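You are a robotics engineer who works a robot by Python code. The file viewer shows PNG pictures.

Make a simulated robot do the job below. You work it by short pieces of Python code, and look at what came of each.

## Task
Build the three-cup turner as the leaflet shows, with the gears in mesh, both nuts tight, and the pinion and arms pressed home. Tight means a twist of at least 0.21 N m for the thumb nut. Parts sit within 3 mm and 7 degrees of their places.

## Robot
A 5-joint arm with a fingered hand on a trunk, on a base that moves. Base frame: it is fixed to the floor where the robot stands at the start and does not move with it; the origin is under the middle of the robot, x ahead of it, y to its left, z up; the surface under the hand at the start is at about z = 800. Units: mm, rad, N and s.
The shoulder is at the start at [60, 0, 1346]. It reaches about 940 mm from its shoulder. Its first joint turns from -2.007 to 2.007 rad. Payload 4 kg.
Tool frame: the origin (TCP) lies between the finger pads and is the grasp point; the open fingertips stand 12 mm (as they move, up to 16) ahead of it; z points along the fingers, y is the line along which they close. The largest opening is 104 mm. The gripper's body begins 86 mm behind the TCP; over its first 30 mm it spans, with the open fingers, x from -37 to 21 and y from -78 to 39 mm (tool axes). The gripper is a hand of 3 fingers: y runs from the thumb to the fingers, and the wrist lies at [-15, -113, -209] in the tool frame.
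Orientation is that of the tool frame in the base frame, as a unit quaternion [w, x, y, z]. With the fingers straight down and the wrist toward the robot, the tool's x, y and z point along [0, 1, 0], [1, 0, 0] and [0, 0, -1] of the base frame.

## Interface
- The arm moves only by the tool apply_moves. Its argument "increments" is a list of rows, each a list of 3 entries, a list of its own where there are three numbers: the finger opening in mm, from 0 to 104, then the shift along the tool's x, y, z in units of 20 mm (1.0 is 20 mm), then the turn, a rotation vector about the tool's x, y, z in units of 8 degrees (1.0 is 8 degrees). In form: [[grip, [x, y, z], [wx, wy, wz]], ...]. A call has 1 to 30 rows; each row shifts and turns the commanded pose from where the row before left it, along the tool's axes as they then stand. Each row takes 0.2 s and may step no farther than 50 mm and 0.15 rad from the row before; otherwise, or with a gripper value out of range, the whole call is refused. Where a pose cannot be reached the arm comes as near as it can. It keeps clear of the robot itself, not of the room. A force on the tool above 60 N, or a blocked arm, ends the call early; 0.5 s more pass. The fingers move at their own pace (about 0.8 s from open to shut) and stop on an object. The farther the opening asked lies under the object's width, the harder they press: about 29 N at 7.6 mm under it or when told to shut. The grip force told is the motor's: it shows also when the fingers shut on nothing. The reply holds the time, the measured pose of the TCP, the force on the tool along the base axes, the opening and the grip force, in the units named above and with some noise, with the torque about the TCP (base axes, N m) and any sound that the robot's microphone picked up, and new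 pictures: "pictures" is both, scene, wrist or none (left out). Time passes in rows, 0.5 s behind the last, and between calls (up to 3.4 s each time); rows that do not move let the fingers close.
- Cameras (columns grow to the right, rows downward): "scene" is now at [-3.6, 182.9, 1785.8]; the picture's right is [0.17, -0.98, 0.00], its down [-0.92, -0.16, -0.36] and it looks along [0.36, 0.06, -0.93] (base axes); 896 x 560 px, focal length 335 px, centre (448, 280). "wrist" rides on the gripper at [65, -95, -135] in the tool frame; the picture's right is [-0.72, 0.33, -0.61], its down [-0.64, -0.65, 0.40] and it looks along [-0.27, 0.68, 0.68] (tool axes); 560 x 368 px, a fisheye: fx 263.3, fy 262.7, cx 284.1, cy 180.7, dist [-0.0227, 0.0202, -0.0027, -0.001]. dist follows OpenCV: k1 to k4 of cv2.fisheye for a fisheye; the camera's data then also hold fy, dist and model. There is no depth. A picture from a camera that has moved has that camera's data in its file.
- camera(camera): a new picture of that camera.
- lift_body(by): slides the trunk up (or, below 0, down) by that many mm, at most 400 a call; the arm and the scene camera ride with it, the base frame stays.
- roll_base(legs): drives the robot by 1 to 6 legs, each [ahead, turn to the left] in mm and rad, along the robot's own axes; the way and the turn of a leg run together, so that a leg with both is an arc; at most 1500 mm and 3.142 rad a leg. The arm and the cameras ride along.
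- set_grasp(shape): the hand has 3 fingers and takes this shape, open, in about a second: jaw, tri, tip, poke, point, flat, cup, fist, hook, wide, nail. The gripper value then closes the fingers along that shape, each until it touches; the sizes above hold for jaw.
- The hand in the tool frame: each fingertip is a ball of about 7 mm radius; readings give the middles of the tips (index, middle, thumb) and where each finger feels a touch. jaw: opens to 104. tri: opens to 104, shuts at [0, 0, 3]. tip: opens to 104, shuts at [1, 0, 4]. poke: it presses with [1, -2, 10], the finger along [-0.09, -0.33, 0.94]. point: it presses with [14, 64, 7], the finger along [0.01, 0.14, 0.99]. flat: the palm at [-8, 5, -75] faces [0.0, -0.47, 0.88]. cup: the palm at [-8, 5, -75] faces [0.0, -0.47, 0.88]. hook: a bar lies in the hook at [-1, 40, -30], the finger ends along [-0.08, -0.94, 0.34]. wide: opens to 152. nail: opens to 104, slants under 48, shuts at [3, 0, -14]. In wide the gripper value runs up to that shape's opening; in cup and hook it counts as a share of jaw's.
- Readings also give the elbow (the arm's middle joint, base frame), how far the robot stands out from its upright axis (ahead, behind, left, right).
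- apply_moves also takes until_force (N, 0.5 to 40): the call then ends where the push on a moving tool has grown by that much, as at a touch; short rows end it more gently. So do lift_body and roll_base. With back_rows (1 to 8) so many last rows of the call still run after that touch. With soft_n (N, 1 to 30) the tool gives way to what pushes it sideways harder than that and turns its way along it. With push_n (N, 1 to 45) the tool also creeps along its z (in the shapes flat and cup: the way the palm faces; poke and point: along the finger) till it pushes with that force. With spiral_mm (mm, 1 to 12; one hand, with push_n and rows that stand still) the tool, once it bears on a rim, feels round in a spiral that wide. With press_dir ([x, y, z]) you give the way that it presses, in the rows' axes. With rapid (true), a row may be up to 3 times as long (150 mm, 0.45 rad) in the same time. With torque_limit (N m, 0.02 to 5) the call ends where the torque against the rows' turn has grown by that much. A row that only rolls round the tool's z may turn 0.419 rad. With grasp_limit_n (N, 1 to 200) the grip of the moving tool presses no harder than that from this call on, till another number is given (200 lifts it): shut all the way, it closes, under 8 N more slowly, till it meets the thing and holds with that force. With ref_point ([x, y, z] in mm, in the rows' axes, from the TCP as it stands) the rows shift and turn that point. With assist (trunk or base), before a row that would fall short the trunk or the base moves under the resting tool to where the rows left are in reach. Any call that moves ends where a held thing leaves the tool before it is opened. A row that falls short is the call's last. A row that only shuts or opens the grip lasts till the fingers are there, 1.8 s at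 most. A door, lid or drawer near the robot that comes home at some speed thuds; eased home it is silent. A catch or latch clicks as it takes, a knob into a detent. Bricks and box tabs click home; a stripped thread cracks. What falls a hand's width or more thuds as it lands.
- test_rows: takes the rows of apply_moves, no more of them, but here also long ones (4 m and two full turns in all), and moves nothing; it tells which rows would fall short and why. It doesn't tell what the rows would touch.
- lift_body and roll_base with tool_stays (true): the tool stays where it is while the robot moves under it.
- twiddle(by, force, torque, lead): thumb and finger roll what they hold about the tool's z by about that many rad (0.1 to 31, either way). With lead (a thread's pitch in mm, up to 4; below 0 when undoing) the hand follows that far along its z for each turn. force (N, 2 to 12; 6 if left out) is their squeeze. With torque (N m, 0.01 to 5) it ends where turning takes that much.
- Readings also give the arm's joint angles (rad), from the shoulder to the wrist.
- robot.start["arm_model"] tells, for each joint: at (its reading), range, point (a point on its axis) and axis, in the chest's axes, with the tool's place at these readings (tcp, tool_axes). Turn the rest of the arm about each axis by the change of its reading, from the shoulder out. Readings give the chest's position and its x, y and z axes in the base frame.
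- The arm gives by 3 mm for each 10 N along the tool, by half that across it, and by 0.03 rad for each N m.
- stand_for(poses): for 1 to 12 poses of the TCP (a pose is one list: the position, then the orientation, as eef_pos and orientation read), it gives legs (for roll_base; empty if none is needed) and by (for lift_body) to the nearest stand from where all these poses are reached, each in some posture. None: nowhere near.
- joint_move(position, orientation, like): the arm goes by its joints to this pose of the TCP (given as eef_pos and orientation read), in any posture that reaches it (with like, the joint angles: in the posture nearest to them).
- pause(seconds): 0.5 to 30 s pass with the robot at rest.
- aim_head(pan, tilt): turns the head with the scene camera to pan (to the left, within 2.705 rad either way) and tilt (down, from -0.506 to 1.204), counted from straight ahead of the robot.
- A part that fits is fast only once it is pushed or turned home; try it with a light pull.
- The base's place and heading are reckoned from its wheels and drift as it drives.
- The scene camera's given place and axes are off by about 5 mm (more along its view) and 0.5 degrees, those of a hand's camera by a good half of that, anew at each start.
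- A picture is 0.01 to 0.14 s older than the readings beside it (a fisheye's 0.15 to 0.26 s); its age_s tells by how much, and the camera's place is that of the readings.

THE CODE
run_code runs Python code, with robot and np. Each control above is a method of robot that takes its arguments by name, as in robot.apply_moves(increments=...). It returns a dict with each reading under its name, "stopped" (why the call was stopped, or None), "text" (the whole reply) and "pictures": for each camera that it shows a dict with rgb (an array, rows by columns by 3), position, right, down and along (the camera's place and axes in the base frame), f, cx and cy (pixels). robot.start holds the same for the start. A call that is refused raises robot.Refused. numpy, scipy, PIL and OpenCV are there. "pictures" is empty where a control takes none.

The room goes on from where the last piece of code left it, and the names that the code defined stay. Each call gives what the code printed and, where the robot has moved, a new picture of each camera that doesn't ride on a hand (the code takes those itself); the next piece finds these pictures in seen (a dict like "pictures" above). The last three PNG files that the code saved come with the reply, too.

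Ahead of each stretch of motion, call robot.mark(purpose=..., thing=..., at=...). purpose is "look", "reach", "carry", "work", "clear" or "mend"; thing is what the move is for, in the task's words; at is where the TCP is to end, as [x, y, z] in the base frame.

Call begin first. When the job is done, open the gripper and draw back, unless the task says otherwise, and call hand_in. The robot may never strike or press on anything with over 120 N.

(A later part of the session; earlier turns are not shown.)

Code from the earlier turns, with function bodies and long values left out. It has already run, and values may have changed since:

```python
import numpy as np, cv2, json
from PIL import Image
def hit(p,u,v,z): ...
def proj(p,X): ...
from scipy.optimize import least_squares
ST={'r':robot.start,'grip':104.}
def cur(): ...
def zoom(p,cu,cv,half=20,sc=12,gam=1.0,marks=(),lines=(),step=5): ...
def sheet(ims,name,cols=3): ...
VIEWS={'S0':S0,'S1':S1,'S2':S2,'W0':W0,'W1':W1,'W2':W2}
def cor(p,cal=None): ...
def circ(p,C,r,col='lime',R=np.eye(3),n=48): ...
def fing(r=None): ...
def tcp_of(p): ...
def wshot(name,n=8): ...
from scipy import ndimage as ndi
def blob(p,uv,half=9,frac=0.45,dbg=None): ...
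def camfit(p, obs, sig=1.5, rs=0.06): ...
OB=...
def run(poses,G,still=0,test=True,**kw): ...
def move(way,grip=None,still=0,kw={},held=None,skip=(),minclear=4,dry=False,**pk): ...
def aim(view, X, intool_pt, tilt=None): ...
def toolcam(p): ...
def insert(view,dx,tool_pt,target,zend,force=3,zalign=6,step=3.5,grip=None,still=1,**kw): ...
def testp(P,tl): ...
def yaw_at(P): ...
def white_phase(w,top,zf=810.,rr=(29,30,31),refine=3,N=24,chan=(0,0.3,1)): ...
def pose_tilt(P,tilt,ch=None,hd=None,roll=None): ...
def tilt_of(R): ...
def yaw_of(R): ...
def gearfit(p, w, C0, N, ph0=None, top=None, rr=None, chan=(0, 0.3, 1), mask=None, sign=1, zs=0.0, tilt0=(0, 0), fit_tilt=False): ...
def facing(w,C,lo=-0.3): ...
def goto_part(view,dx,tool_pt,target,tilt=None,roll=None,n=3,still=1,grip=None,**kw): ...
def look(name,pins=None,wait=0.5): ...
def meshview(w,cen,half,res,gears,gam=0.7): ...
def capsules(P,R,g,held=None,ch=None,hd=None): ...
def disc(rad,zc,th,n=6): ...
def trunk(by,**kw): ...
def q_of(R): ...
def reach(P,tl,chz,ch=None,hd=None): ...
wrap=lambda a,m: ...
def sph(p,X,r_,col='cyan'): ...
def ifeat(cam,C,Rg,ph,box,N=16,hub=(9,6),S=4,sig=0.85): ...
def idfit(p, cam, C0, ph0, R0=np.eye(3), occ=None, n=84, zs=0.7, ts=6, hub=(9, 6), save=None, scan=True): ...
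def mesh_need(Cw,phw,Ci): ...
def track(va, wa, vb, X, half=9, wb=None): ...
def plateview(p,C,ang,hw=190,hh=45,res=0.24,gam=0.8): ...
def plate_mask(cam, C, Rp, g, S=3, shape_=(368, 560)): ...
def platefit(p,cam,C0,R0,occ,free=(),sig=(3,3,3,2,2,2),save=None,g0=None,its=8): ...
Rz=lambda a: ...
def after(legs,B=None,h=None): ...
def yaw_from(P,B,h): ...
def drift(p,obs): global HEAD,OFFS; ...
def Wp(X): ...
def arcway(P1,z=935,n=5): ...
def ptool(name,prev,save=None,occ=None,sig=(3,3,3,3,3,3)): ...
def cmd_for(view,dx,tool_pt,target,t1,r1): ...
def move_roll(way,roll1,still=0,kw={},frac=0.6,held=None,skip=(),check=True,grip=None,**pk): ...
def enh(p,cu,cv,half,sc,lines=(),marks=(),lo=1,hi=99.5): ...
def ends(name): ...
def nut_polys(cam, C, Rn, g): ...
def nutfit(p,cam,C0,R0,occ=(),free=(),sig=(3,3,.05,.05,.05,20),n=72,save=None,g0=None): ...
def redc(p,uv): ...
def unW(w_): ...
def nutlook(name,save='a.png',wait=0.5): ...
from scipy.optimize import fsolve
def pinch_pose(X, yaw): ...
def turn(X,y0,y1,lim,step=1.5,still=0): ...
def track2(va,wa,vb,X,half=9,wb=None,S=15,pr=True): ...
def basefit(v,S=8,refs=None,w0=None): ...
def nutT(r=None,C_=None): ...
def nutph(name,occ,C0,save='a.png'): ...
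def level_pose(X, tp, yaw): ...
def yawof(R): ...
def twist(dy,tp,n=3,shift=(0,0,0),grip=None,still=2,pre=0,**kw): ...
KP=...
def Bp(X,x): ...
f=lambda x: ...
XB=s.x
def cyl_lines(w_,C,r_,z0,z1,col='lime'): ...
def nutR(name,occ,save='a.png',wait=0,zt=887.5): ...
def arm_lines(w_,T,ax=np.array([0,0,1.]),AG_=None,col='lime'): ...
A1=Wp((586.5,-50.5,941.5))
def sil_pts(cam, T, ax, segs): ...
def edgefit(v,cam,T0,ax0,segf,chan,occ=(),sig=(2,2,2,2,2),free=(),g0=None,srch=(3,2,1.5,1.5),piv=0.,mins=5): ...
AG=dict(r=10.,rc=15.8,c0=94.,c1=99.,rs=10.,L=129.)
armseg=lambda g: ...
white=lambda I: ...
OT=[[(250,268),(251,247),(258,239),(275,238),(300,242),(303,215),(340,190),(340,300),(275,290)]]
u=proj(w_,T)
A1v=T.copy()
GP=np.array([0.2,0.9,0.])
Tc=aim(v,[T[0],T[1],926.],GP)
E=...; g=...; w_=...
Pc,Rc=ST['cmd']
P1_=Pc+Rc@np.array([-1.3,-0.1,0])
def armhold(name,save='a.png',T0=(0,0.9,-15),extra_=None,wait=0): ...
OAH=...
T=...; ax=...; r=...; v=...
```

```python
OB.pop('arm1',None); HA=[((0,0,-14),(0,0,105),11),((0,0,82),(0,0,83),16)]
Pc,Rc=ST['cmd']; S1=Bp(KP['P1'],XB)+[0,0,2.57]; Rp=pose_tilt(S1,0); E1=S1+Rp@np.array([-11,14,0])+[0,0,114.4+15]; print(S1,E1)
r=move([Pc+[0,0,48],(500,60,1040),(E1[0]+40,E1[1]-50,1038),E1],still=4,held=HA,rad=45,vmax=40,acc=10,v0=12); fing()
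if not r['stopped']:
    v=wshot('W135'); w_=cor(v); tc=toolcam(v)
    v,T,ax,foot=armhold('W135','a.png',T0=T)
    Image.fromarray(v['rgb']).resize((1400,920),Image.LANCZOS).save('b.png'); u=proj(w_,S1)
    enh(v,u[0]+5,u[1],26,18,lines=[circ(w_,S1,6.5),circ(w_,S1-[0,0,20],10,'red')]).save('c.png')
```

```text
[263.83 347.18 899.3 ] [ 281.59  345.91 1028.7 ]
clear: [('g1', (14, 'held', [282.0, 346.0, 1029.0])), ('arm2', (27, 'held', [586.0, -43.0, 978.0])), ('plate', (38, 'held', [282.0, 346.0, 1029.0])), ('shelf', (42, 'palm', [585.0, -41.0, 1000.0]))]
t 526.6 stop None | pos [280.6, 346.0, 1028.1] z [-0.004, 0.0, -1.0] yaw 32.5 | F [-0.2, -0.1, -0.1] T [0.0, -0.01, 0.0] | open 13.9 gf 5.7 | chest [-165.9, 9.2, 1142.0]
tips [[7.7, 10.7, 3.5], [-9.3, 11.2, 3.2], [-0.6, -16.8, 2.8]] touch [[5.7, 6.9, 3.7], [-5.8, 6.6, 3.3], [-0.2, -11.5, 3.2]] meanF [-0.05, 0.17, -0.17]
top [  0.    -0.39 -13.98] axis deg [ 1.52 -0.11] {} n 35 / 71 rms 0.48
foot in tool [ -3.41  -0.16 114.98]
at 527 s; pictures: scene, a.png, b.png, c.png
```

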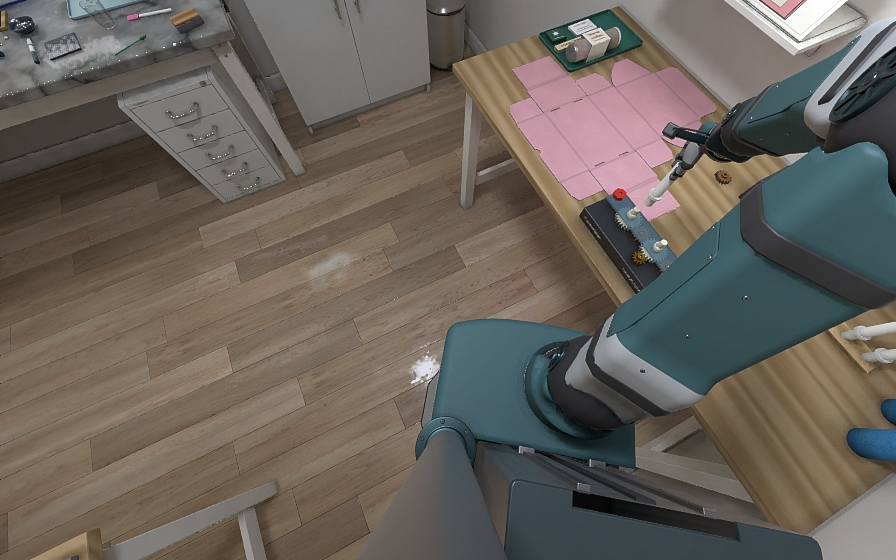

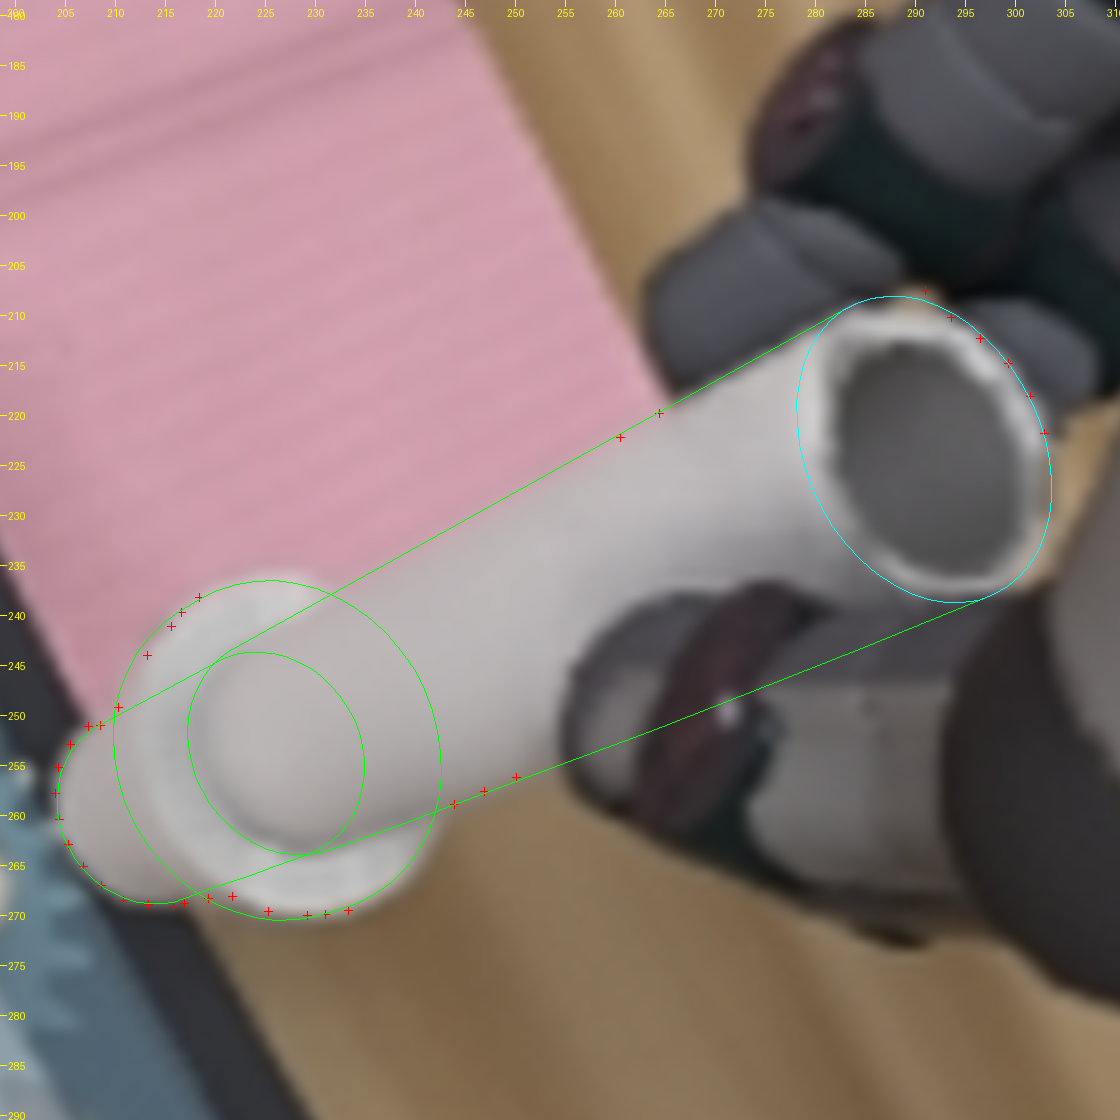

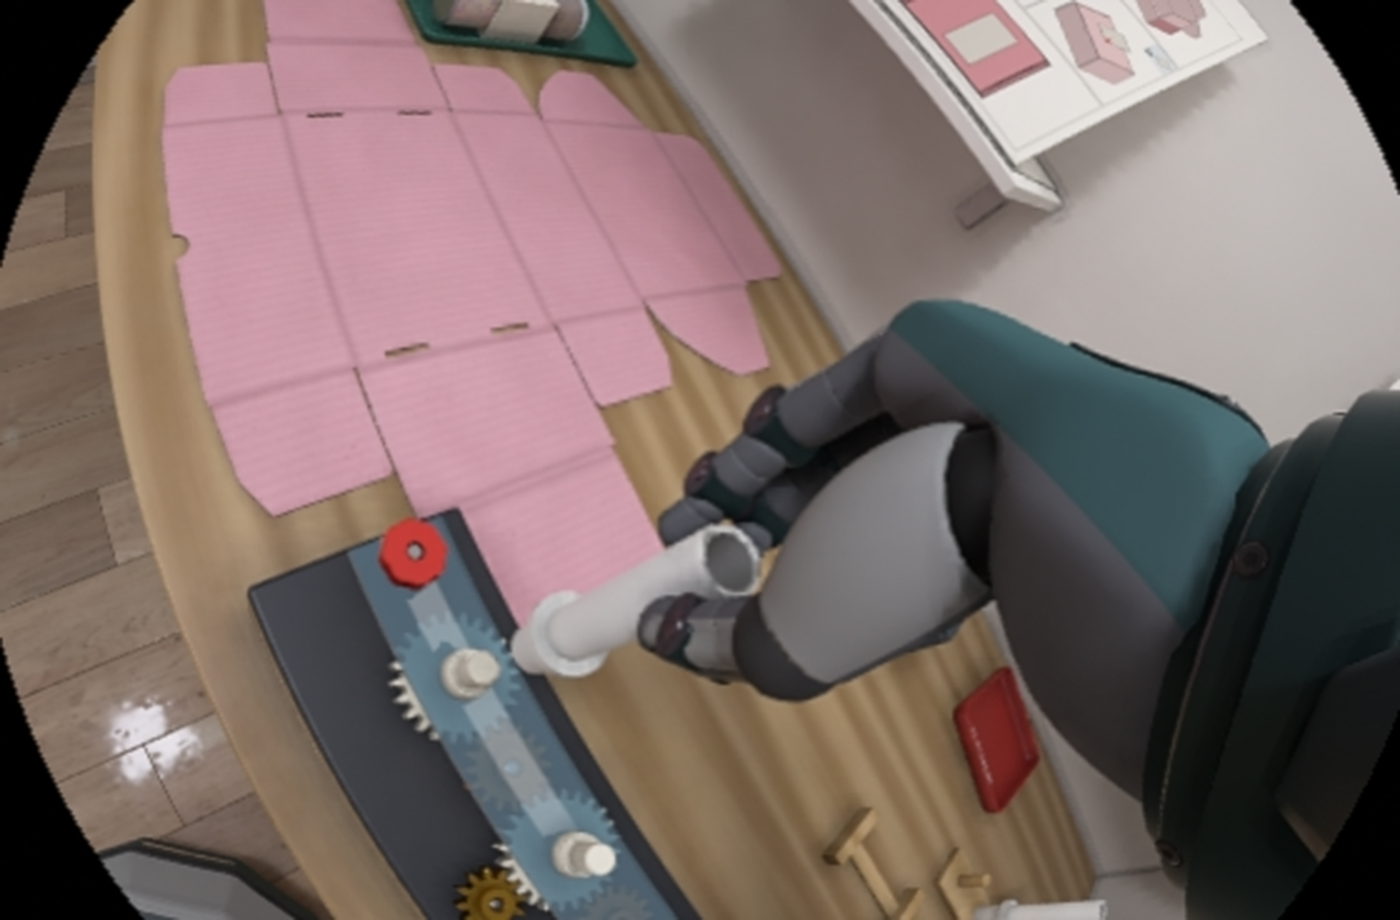

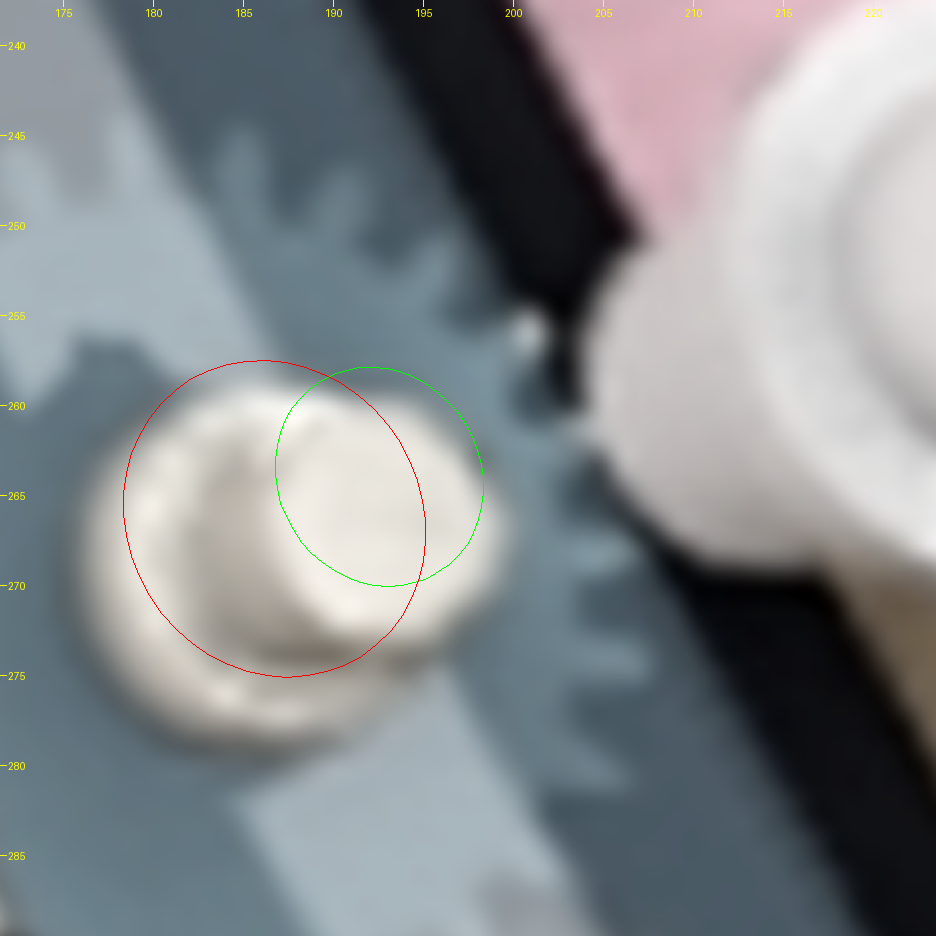

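```python
white=lambda I:1.6*I.min(2)-0.6*I.max(2)
v,T,ax,foot=armhold('W136','a.png',T0=(-0.4,-1.3,-14.6)); w_=cor(v)
stubseg=lambda g:[(g['r'],0.5,0.51,'t'),(g['r'],1,3,'s')]
def stubfit(v,w_,X,occ=(),zs=0.05):
    seg=lambda g:[(g['r'],0.6,0.61,'t'),(g['r'],1,4,'s'),(g['rh'],21,24,'sb')]
    T,ax,g,E=edgefit(v,w_,X,[0,0,1.],seg,white,occ,sig=(3,3,zs,.3,.3),free=('r','rh'),g0=dict(r=7.,rh=11.),srch=(3.5,2.5,1.5,1.5)); return T,g,E
ims=[]; ST_={}
for k in('P1','P2'):
    X0=Bp(KP[k],XB)+[0,0,2.57]+[-1.7,-1.7,0]; Ts,g,E=stubfit(v,w_,X0); ST_[k]=Ts; u=proj(w_,Ts)
    ims.append(enh(v,u[0]-3,u[1],18,20,lines=[circ(w_,Ts,g['r']),circ(w_,Ts-[0,0,20],g['rh'],'cyan')],marks=[(*e,'red') for e in E]))
sheet(ims,'b.png',2); print(ST_,np.linalg.norm(ST_['P1']-ST_['P2']))
```

```text
top [ -0.08  -0.96 -14.33] axis deg [ 1.33 -0.27] {} n 45 / 71 rms 0.42
foot in tool [ -3.07  -0.35 114.64]
top [261.42 345.15 899.3 ] axis deg [0.1  0.01] {'r': np.float64(8.38), 'rh': np.float64(10.59)} n 31 / 32 rms 0.53
top [269.2  246.24 899.3 ] axis deg [0.31 0.09] {'r': np.float64(7.84), 'rh': np.float64(11.46)} n 32 / 32 rms 0.30
{'P1': array([261.42, 345.15, 899.3 ]), 'P2': array([269.2 , 246.24, 899.3 ])} 99.2186017560203
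at 527 s; pictures: a.png, b.png
```

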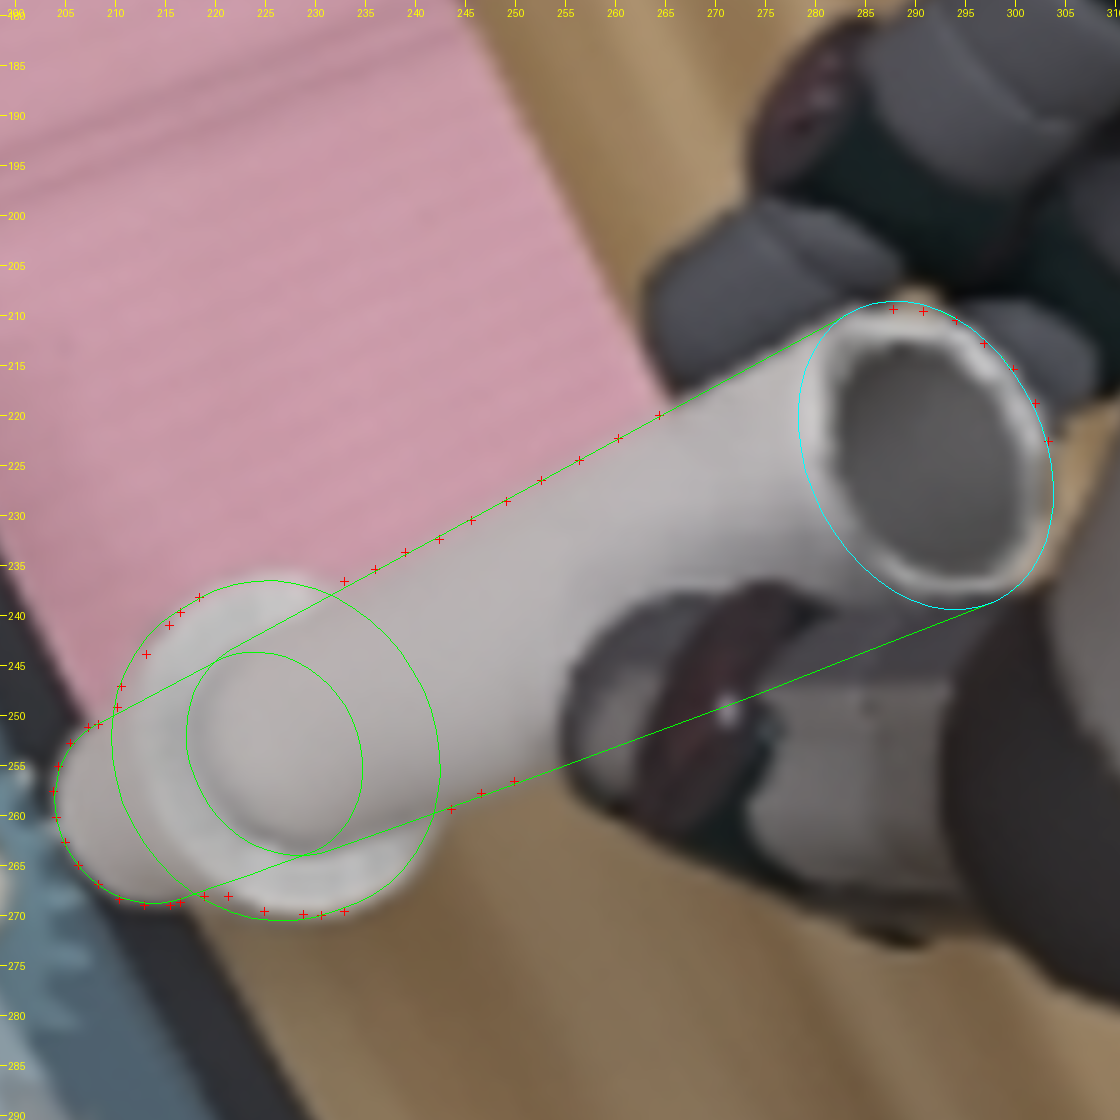

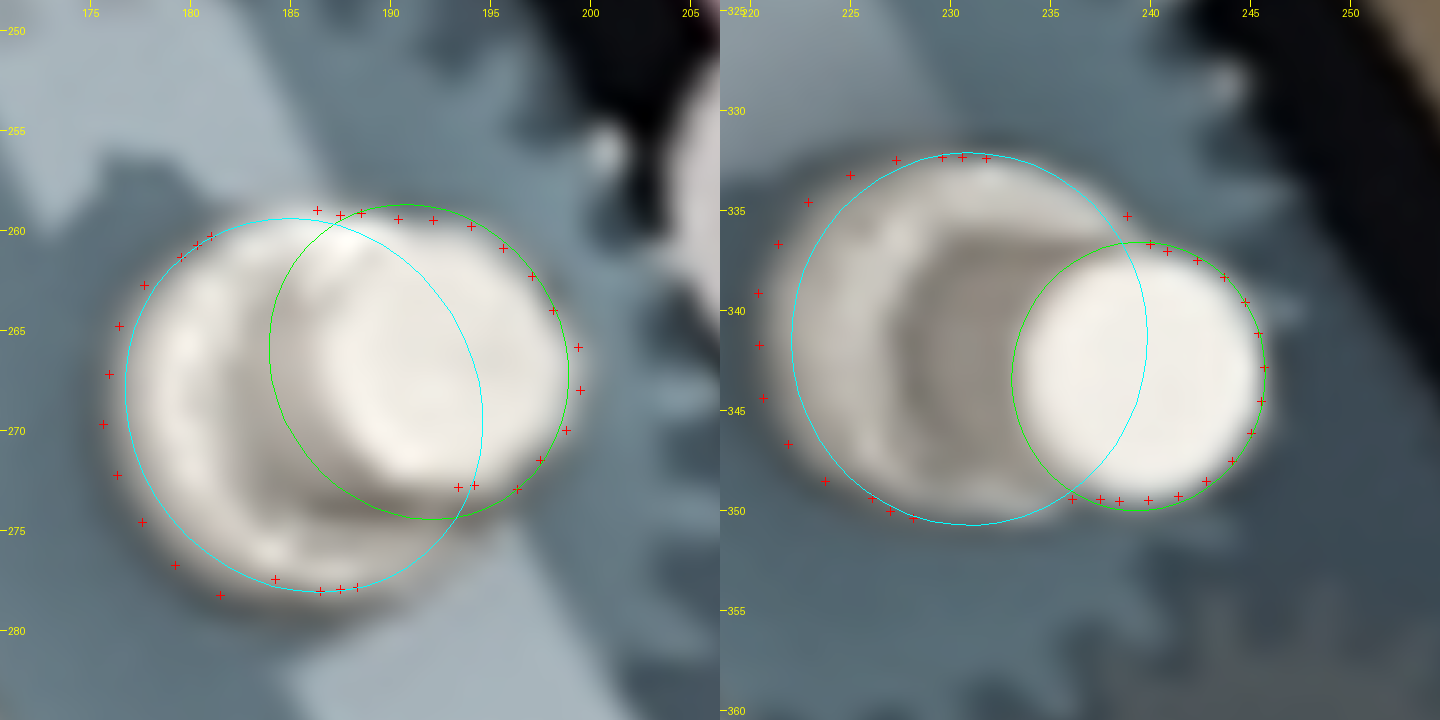

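```python
S1=hit(w_,193.1,266.2,899.3); S2=hit(w_,239.8,343.1,899.3); print(S1,S2,np.linalg.norm(S1-S2))
uN=blob(v,(165.6,220.2),half=4) if 0 else None
VA=v; WA=w_; REFA=[S2,hit(w_,165.5,220.3,889),hit(w_,197.5,361,863),hit(w_,102,237,846)]
print(REFA,'SL-P1',np.linalg.norm((REFA[1]-S1)[:2]))
def upright(v,ax):
    # tilt and roll that stand the held axis (tool frame, pointing up) upright
    P,R=tcp_of(v); Pc=ST['cmd'][0]; E=R@pose_tilt(Pc,ST['tilt'],roll=ST['roll']).T
    return fsolve(lambda x:(E@pose_tilt(Pc,x[0],roll=x[1])@ax)[:2]*57.3,[ST['tilt']+.01,ST['roll']+.01])
t1,r1=upright(v,ax); print(t1,r1)
r=goto_part(v,np.zeros(6),foot,S1+[0,0,4],tilt=0,roll=r1,n=4,still=4)
def armlook(name,S,T0):
    v,T,ax,foot=armhold(name,'a.png',T0=T0)
    o=[track2(VA,WA,v,X,h_,S=5) for X,h_ in zip(REFA,(8,14,14,8))]; w2,dx=camfit(v,o,sig=1.5,rs=0.1)
    F=v['P']+dx[:3]+v['R']@foot; Fc=w2['position']+np.c_[w2['right'],w2['down'],w2['along']]@np.c_[toolcam(v)['right'],toolcam(v)['down'],toolcam(v)['along']].T@(foot-toolcam(v)['position'])
    print('foot',Fc,'minus stub',Fc-S,'axis',np.degrees((v['R']@ax)[:2]).round(2))
    u=proj(w2,S); enh(v,u[0]+3,u[1],24,20,lines=[circ(w2,S,7.2),circ(w2,S-[0,0,20],11.5,'red'),circ(w2,Fc,10,'cyan')]).save('b.png')
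    return v,T,ax,foot,np.r_[Fc-(v['P']+v['R']@foot),0,0,0],Fc
if not r['stopped']: v,T,ax,foot,dx,Fc=armlook('W137',S1,T)
```

```text
[263.26 344.85 899.3 ] [269.65 246.28 899.3 ] 98.77156091249266
[array([269.65, 246.28, 899.3 ]), array([258.33, 401.91, 889.  ]), array([225.47, 241.76, 863.  ]), array([188.02, 413.92, 846.  ])] SL-P1 57.273865813200295
-0.023969982064332353 2.023195307259519
t 528.5 stop None | pos [264.3, 345.4, 1019.3] z [-0.011, 0.013, -1.0] yaw 32.3 | F [-0.2, -0.2, 0.0] T [0.04, 0.0, 0.0] | open 13.9 gf 5.8 | chest [-165.9, 9.2, 1142.0]
top [ -0.05  -1.4  -14.82] axis deg [ 1.27 -0.28] {} n 43 / 71 rms 0.48
foot in tool [ -2.9   -0.78 114.14]
track [270. 246. 899.] [0.2 0. ] 0.99
track [258. 402. 889.] [0.2 0.4] 0.97
track [225. 242. 863.] [ 0.2 -0.2] 0.78
track [188. 414. 846.] [-0.4  0.6] 0.99
cam shift [ 0.22 -0.2  -1.01 -0.01 -0.01 -0.03] res px [ 0.1  0.  -0.1 -0.1 -0.2 -0.   0.2  0.1]
foot [264.16 343.79 904.12] minus stub [ 0.9  -1.06  4.82] axis [-0.28  0.11]
at 529 s; pictures: scene, a.png, b.png
```

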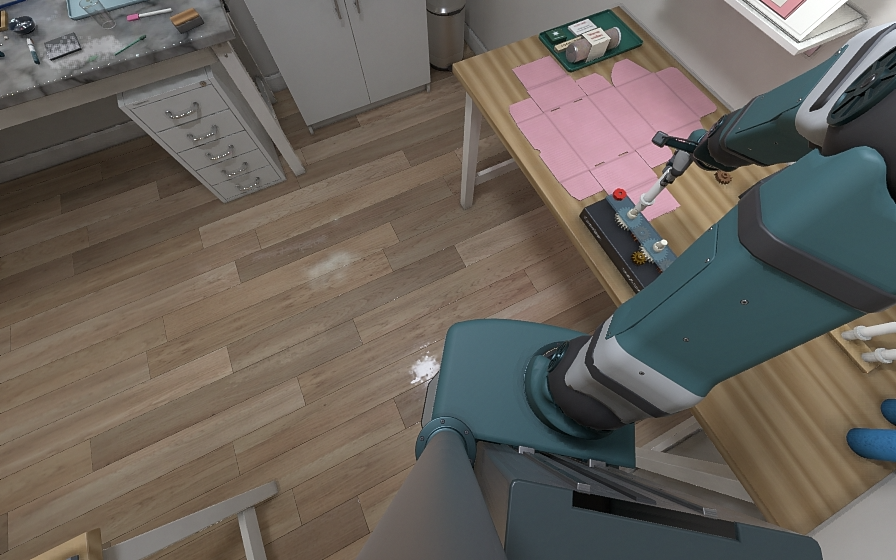

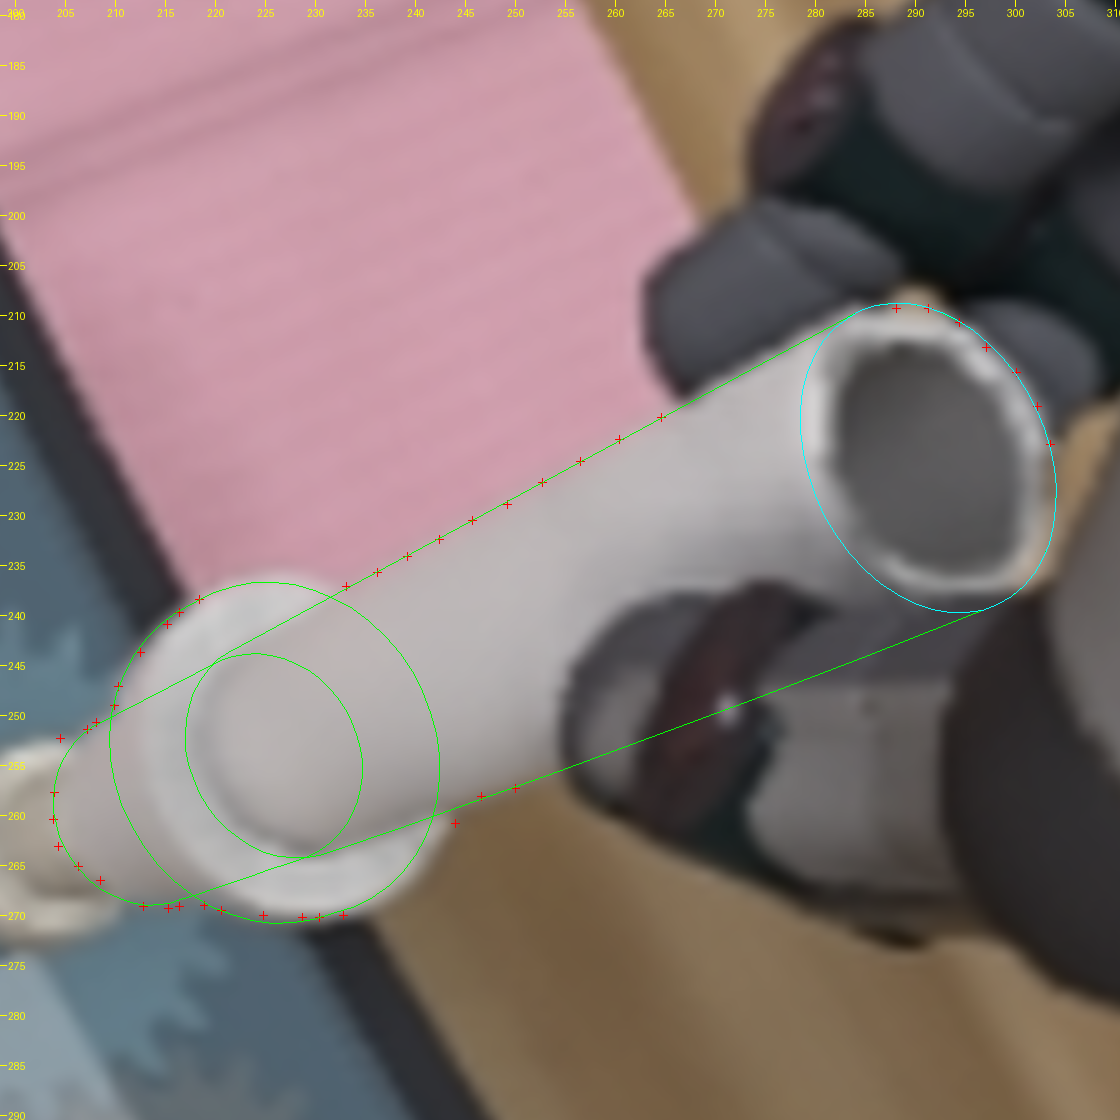

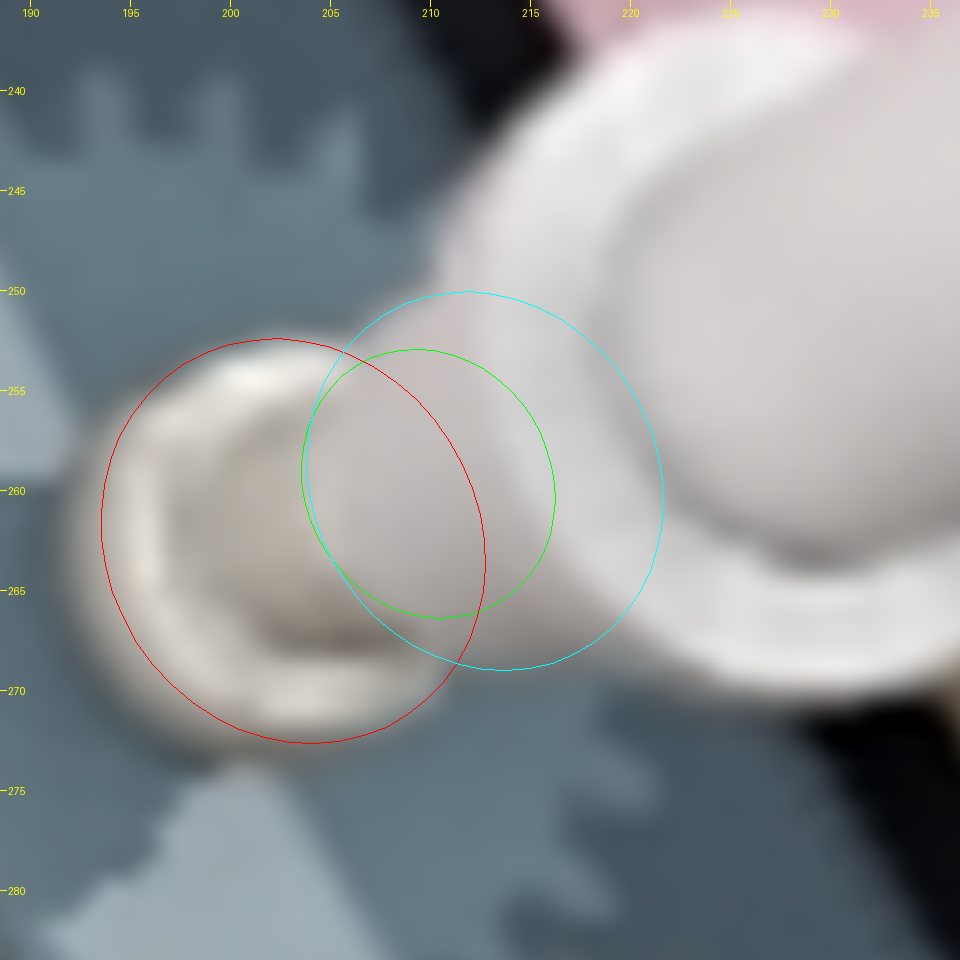

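```python
S1t=S1+[0.6,0,-1.5]
r=insert(v,dx,foot,S1t,876.,force=4,zalign=2,step=4.,still=3); fing()
v,T,ax,foot,dx,Fc=armlook('W138',S1,T)
```

```text
bore [264.16 343.79 904.12] delta [-0.3   1.06 -6.32]
t 529.8 stop stopped in row 4: the force on the tool changed by as much as was asked; the commanded pose now lies on the row's line, as far along as the tool got | pos [263.9, 347.5, 1013.5] z [-0.01, 0.015, -1.0] yaw 32.2 | F [-0.5, -0.4, 1.4] T [0.0, 0.03, 0.03] | open 14.8 gf 6.3 | chest [-166.0, 9.2, 1142.0]
   >> stopped in row 4: the force on the tool changed by as much as was asked; the commanded pose now lies on the row's line, as far along as the tool got
tips [[8.6, 10.3, 2.3], [-9.3, 11.2, 3.2], [-0.6, -16.8, 2.8]] touch [[7.2, 5.7, 4.6], [-6.7, 6.6, 3.0], [-0.5, -10.6, 3.4]] meanF None
top [ -0.04  -2.05 -15.73] axis deg [-0.08 -1.65] {} n 38 / 71 rms 0.33
foot in tool [  0.14   1.66 113.22]
track [270. 246. 899.] [-0.2  0. ] 0.99
track [258. 402. 889.] [-0.2  0.4] 0.97
track [225. 242. 863.] [-0.4 -0.2] 0.87
track [188. 414. 846.] [-0.8  0.6] 0.99
cam shift [ 0.61 -0.23 -1.02 -0.01 -0.02 -0.02] res px [ 0.   0.1 -0.1 -0.  -0.1 -0.1  0.2  0. ]
foot [264.7  349.73 899.38] minus stub [1.44 4.88 0.08] axis [-0.75 -1.8 ]
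at 530 s; pictures: scene, a.png, b.png
```

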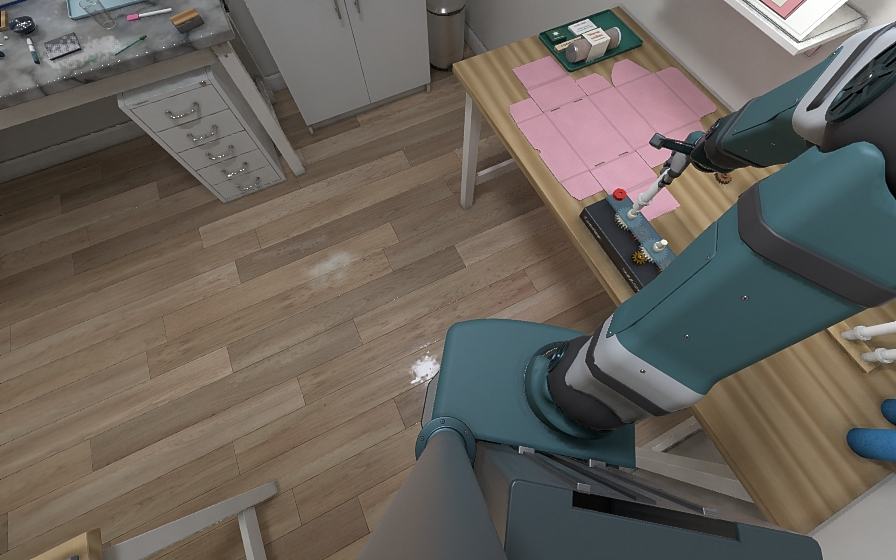

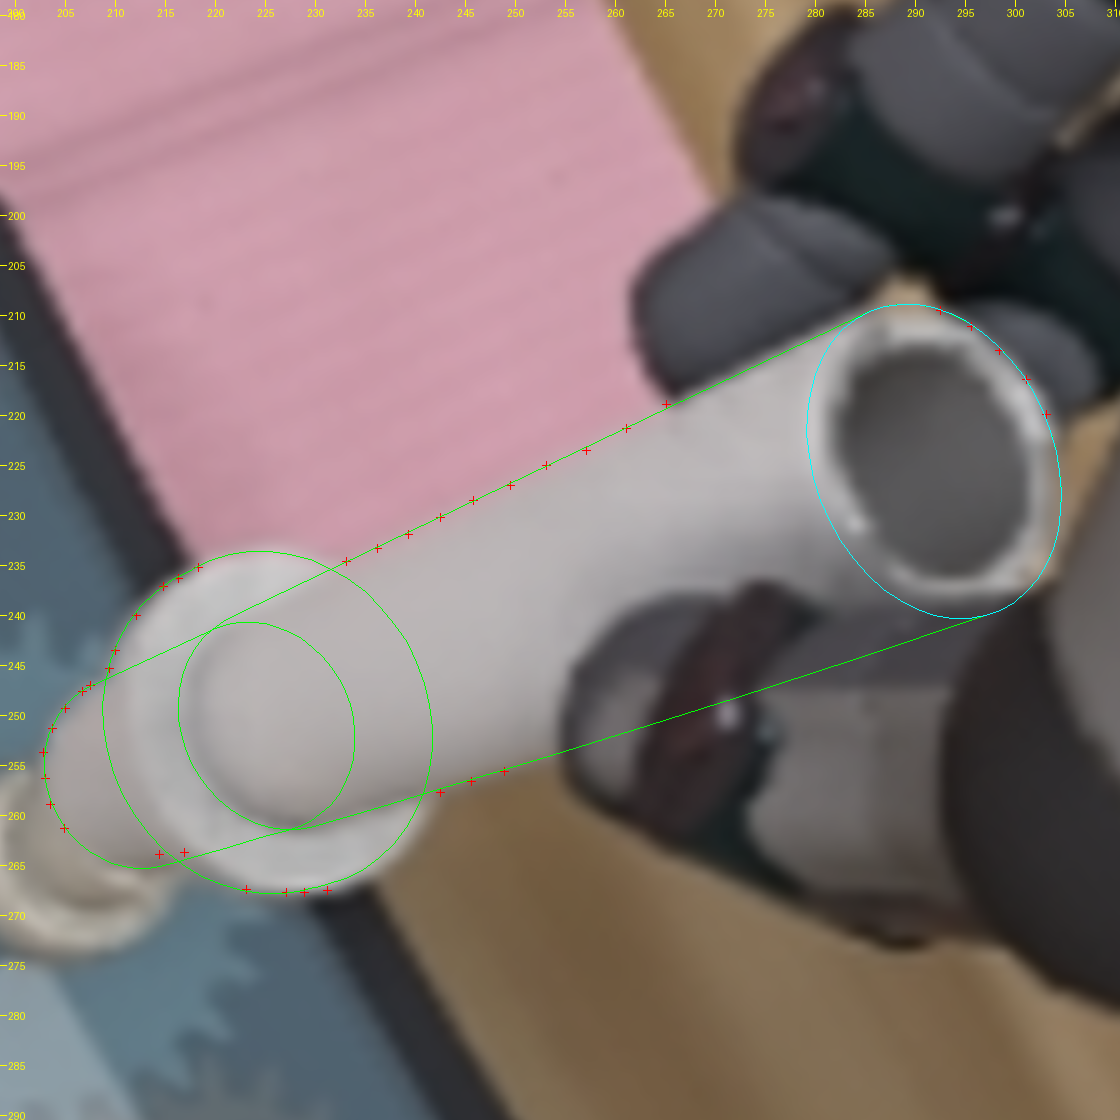

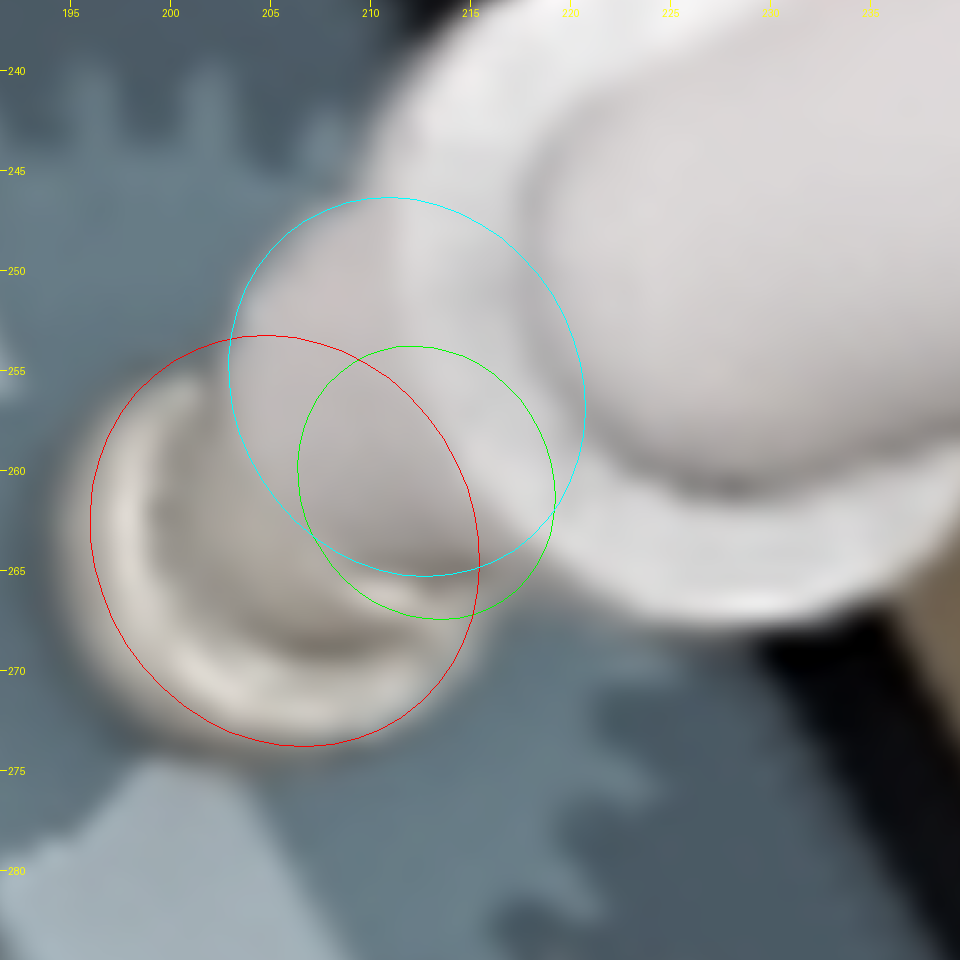

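```python
robot.mark(purpose='mend',thing='first white arm',at=[263.,345.,1015.])
t1,r1=upright(v,ax); print(t1,r1,ST['tilt'],ST['roll'])
def goto2(view,dx,tool_pt,target,t1,r1,ks=(0.,0.45,0.85,1.),kz=(0.8,1,1,1),still=4,**kw):
    P,R=tcp_of(view); Pc,Rc=ST['cmd']; t0,r0=ST['tilt'],ST['roll']; E=R@pose_tilt(Pc,t0,roll=r0).T
    F0=P+dx[:3]+R@np.array(tool_pt); poses=[]
    for k,z in zip(ks,kz):
        F=F0+(np.array(target)-F0)*[k,k,z]; T=F-R@np.array(tool_pt)
        for _ in range(3): R1=pose_tilt(T,t0+(t1-t0)*k,roll=r0+(r1-r0)*k); T=F-E@R1@np.array(tool_pt)
        Q=Pc+(T-(P+dx[:3])); poses.append((Q,pose_tilt(Q,t0+(t1-t0)*k,roll=r0+(r1-r0)*k)))
    r=run(poses,[ST['grip']]*len(poses),still=still,**kw); ST['roll']=r1; ST['tilt']=t1; return r
r=goto2(v,dx,foot,S1+[0,0,2.5],t1,r1); fing()
v,T,ax,foot,dx,Fc=armlook('W139',S1,T)
```

```text
-1.6102960190909439 0.15825627013022756 0.0 2.023195307259519
t 531.4 stop None | pos [264.2, 345.5, 1016.6] z [-0.022, -0.011, -1.0] yaw 33.5 | F [0.3, -0.1, -0.1] T [0.01, 0.01, 0.0] | open 14.7 gf 5.7 | chest [-165.9, 9.2, 1142.0]
tips [[8.6, 10.3, 2.3], [-9.3, 11.2, 3.2], [-0.6, -16.8, 2.8]] touch [[6.9, 6.7, 4.2], [-6.3, 6.7, 3.5], [0.3, -10.6, 1.7]] meanF [-0.04, -0.15, -0.17]
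top [  0.18  -2.38 -15.8 ] axis deg [ 0.   -1.59] {} n 39 / 71 rms 0.37
foot in tool [  0.18   1.2  113.15]
track [270. 246. 899.] [ 0.6 -0.8] 0.99
track [258. 402. 889.] [ 0.6 -0.4] 0.97
track [225. 242. 863.] [ 0.6 -1. ] 0.76
track [188. 414. 846.] [ 0.  -0.2] 0.99
cam shift [-0.14  0.49 -1.01  0.01 -0.   -0.03] res px [ 0.1  0.  -0.1 -0.1 -0.2 -0.   0.2  0. ]
foot [262.49 345.83 902.45] minus stub [-0.77  0.98  3.15] axis [-0.09 -0.28]
at 531 s; pictures: scene, a.png, b.png
```

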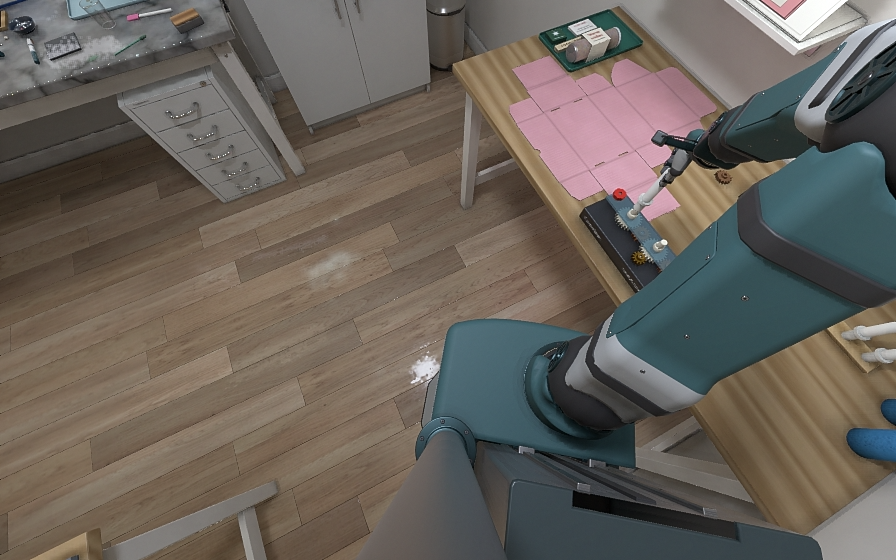

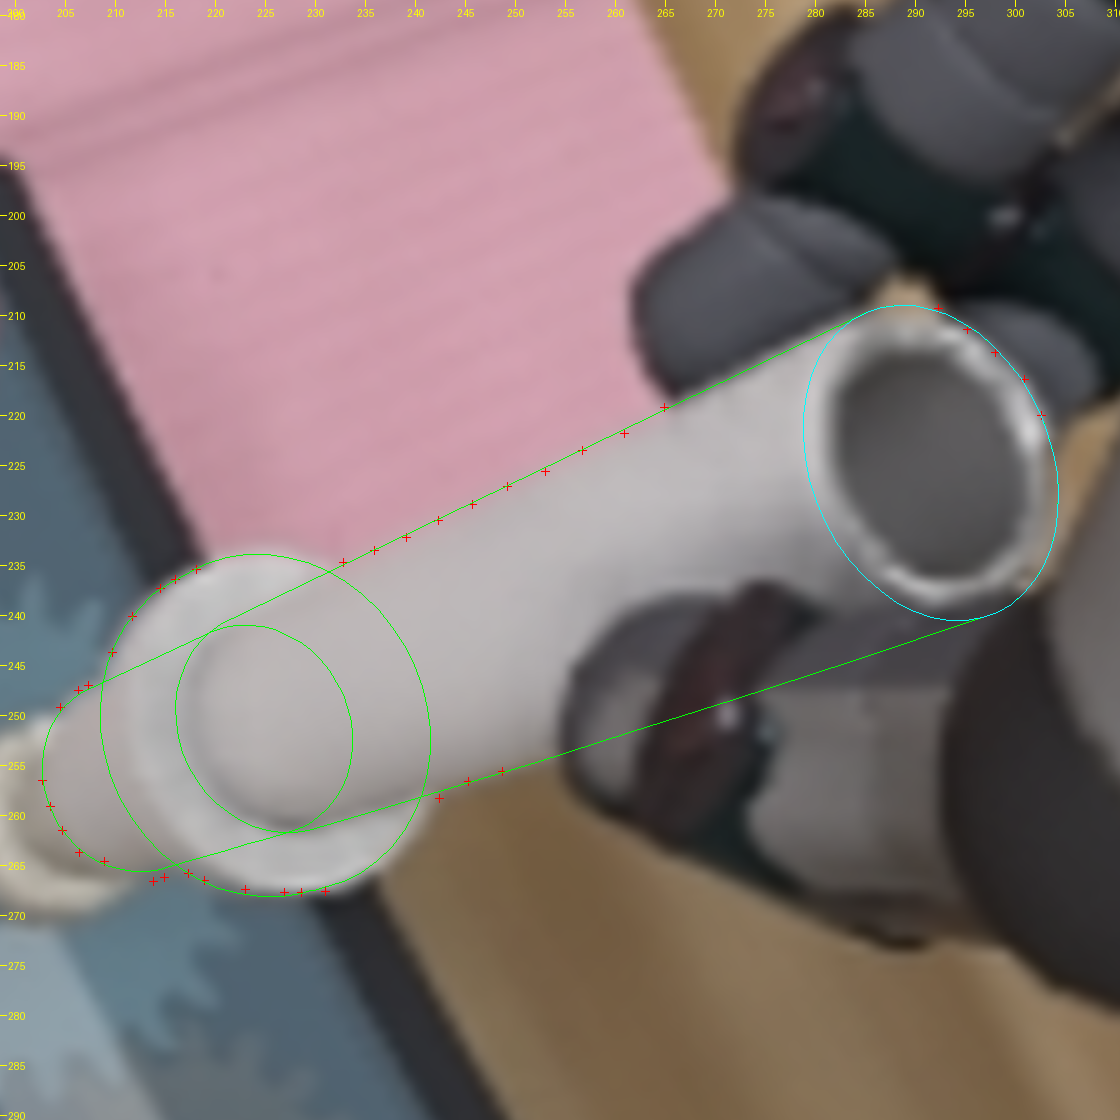

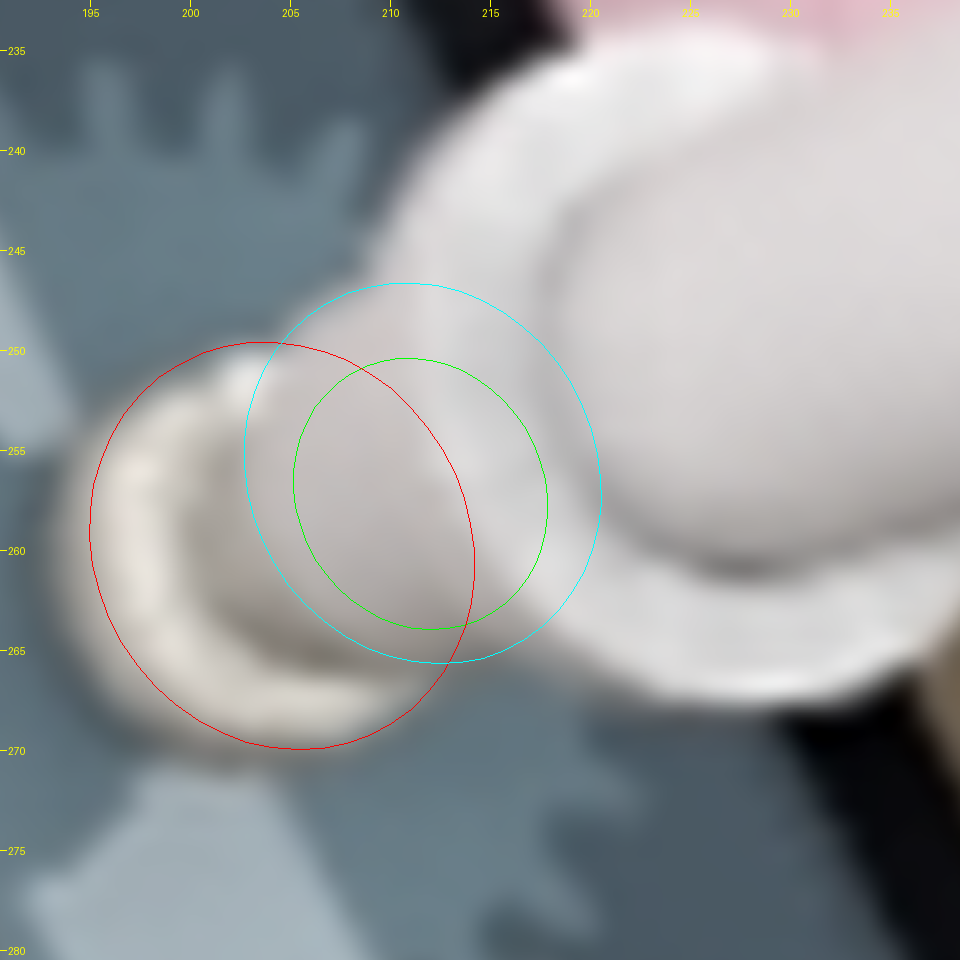

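```python
def nudge(d,still=4,n=1,**kw):
    Pc,Rc=ST['cmd']; Ps=[Pc+np.array(d,float)*k/n for k in range(1,n+1)]; t=ST['tilt']
    r=run([(P_,pose_tilt(P_,t)) for P_ in Ps],[ST['grip']]*n,still=still,**kw); ST['tilt']=t; return r
r=nudge(S1+[0,0,1.7]-Fc)
v,T,ax,foot,dx,Fc=armlook('W140',S1,T)
```

```text
t 532.5 stop None | pos [265.8, 346.4, 1015.0] z [-0.022, -0.011, -1.0] yaw 33.4 | F [-0.1, -0.2, -0.6] T [-0.02, -0.03, -0.01] | open 14.7 gf 5.3 | chest [-165.9, 9.2, 1142.0]
top [  0.39  -2.81 -16.15] axis deg [ 0.06 -1.74] {} n 40 / 71 rms 0.39
foot in tool [  0.26   1.11 112.79]
track [270. 246. 899.] [1. 0.] 0.99
track [258. 402. 889.] [0.8 0.4] 0.98
track [225. 242. 863.] [0.8 0. ] 0.75
track [188. 414. 846.] [0.6 0.8] 0.99
cam shift [-0.46 -0.31 -0.92 -0.01  0.01 -0.  ] res px [-0.   0.   0.  -0.2 -0.1 -0.   0.1  0.2]
foot [263.52 345.39 901.38] minus stub [0.25 0.54 2.08] axis [-0.23 -0.26]
at 533 s; pictures: scene, a.png, b.png
```

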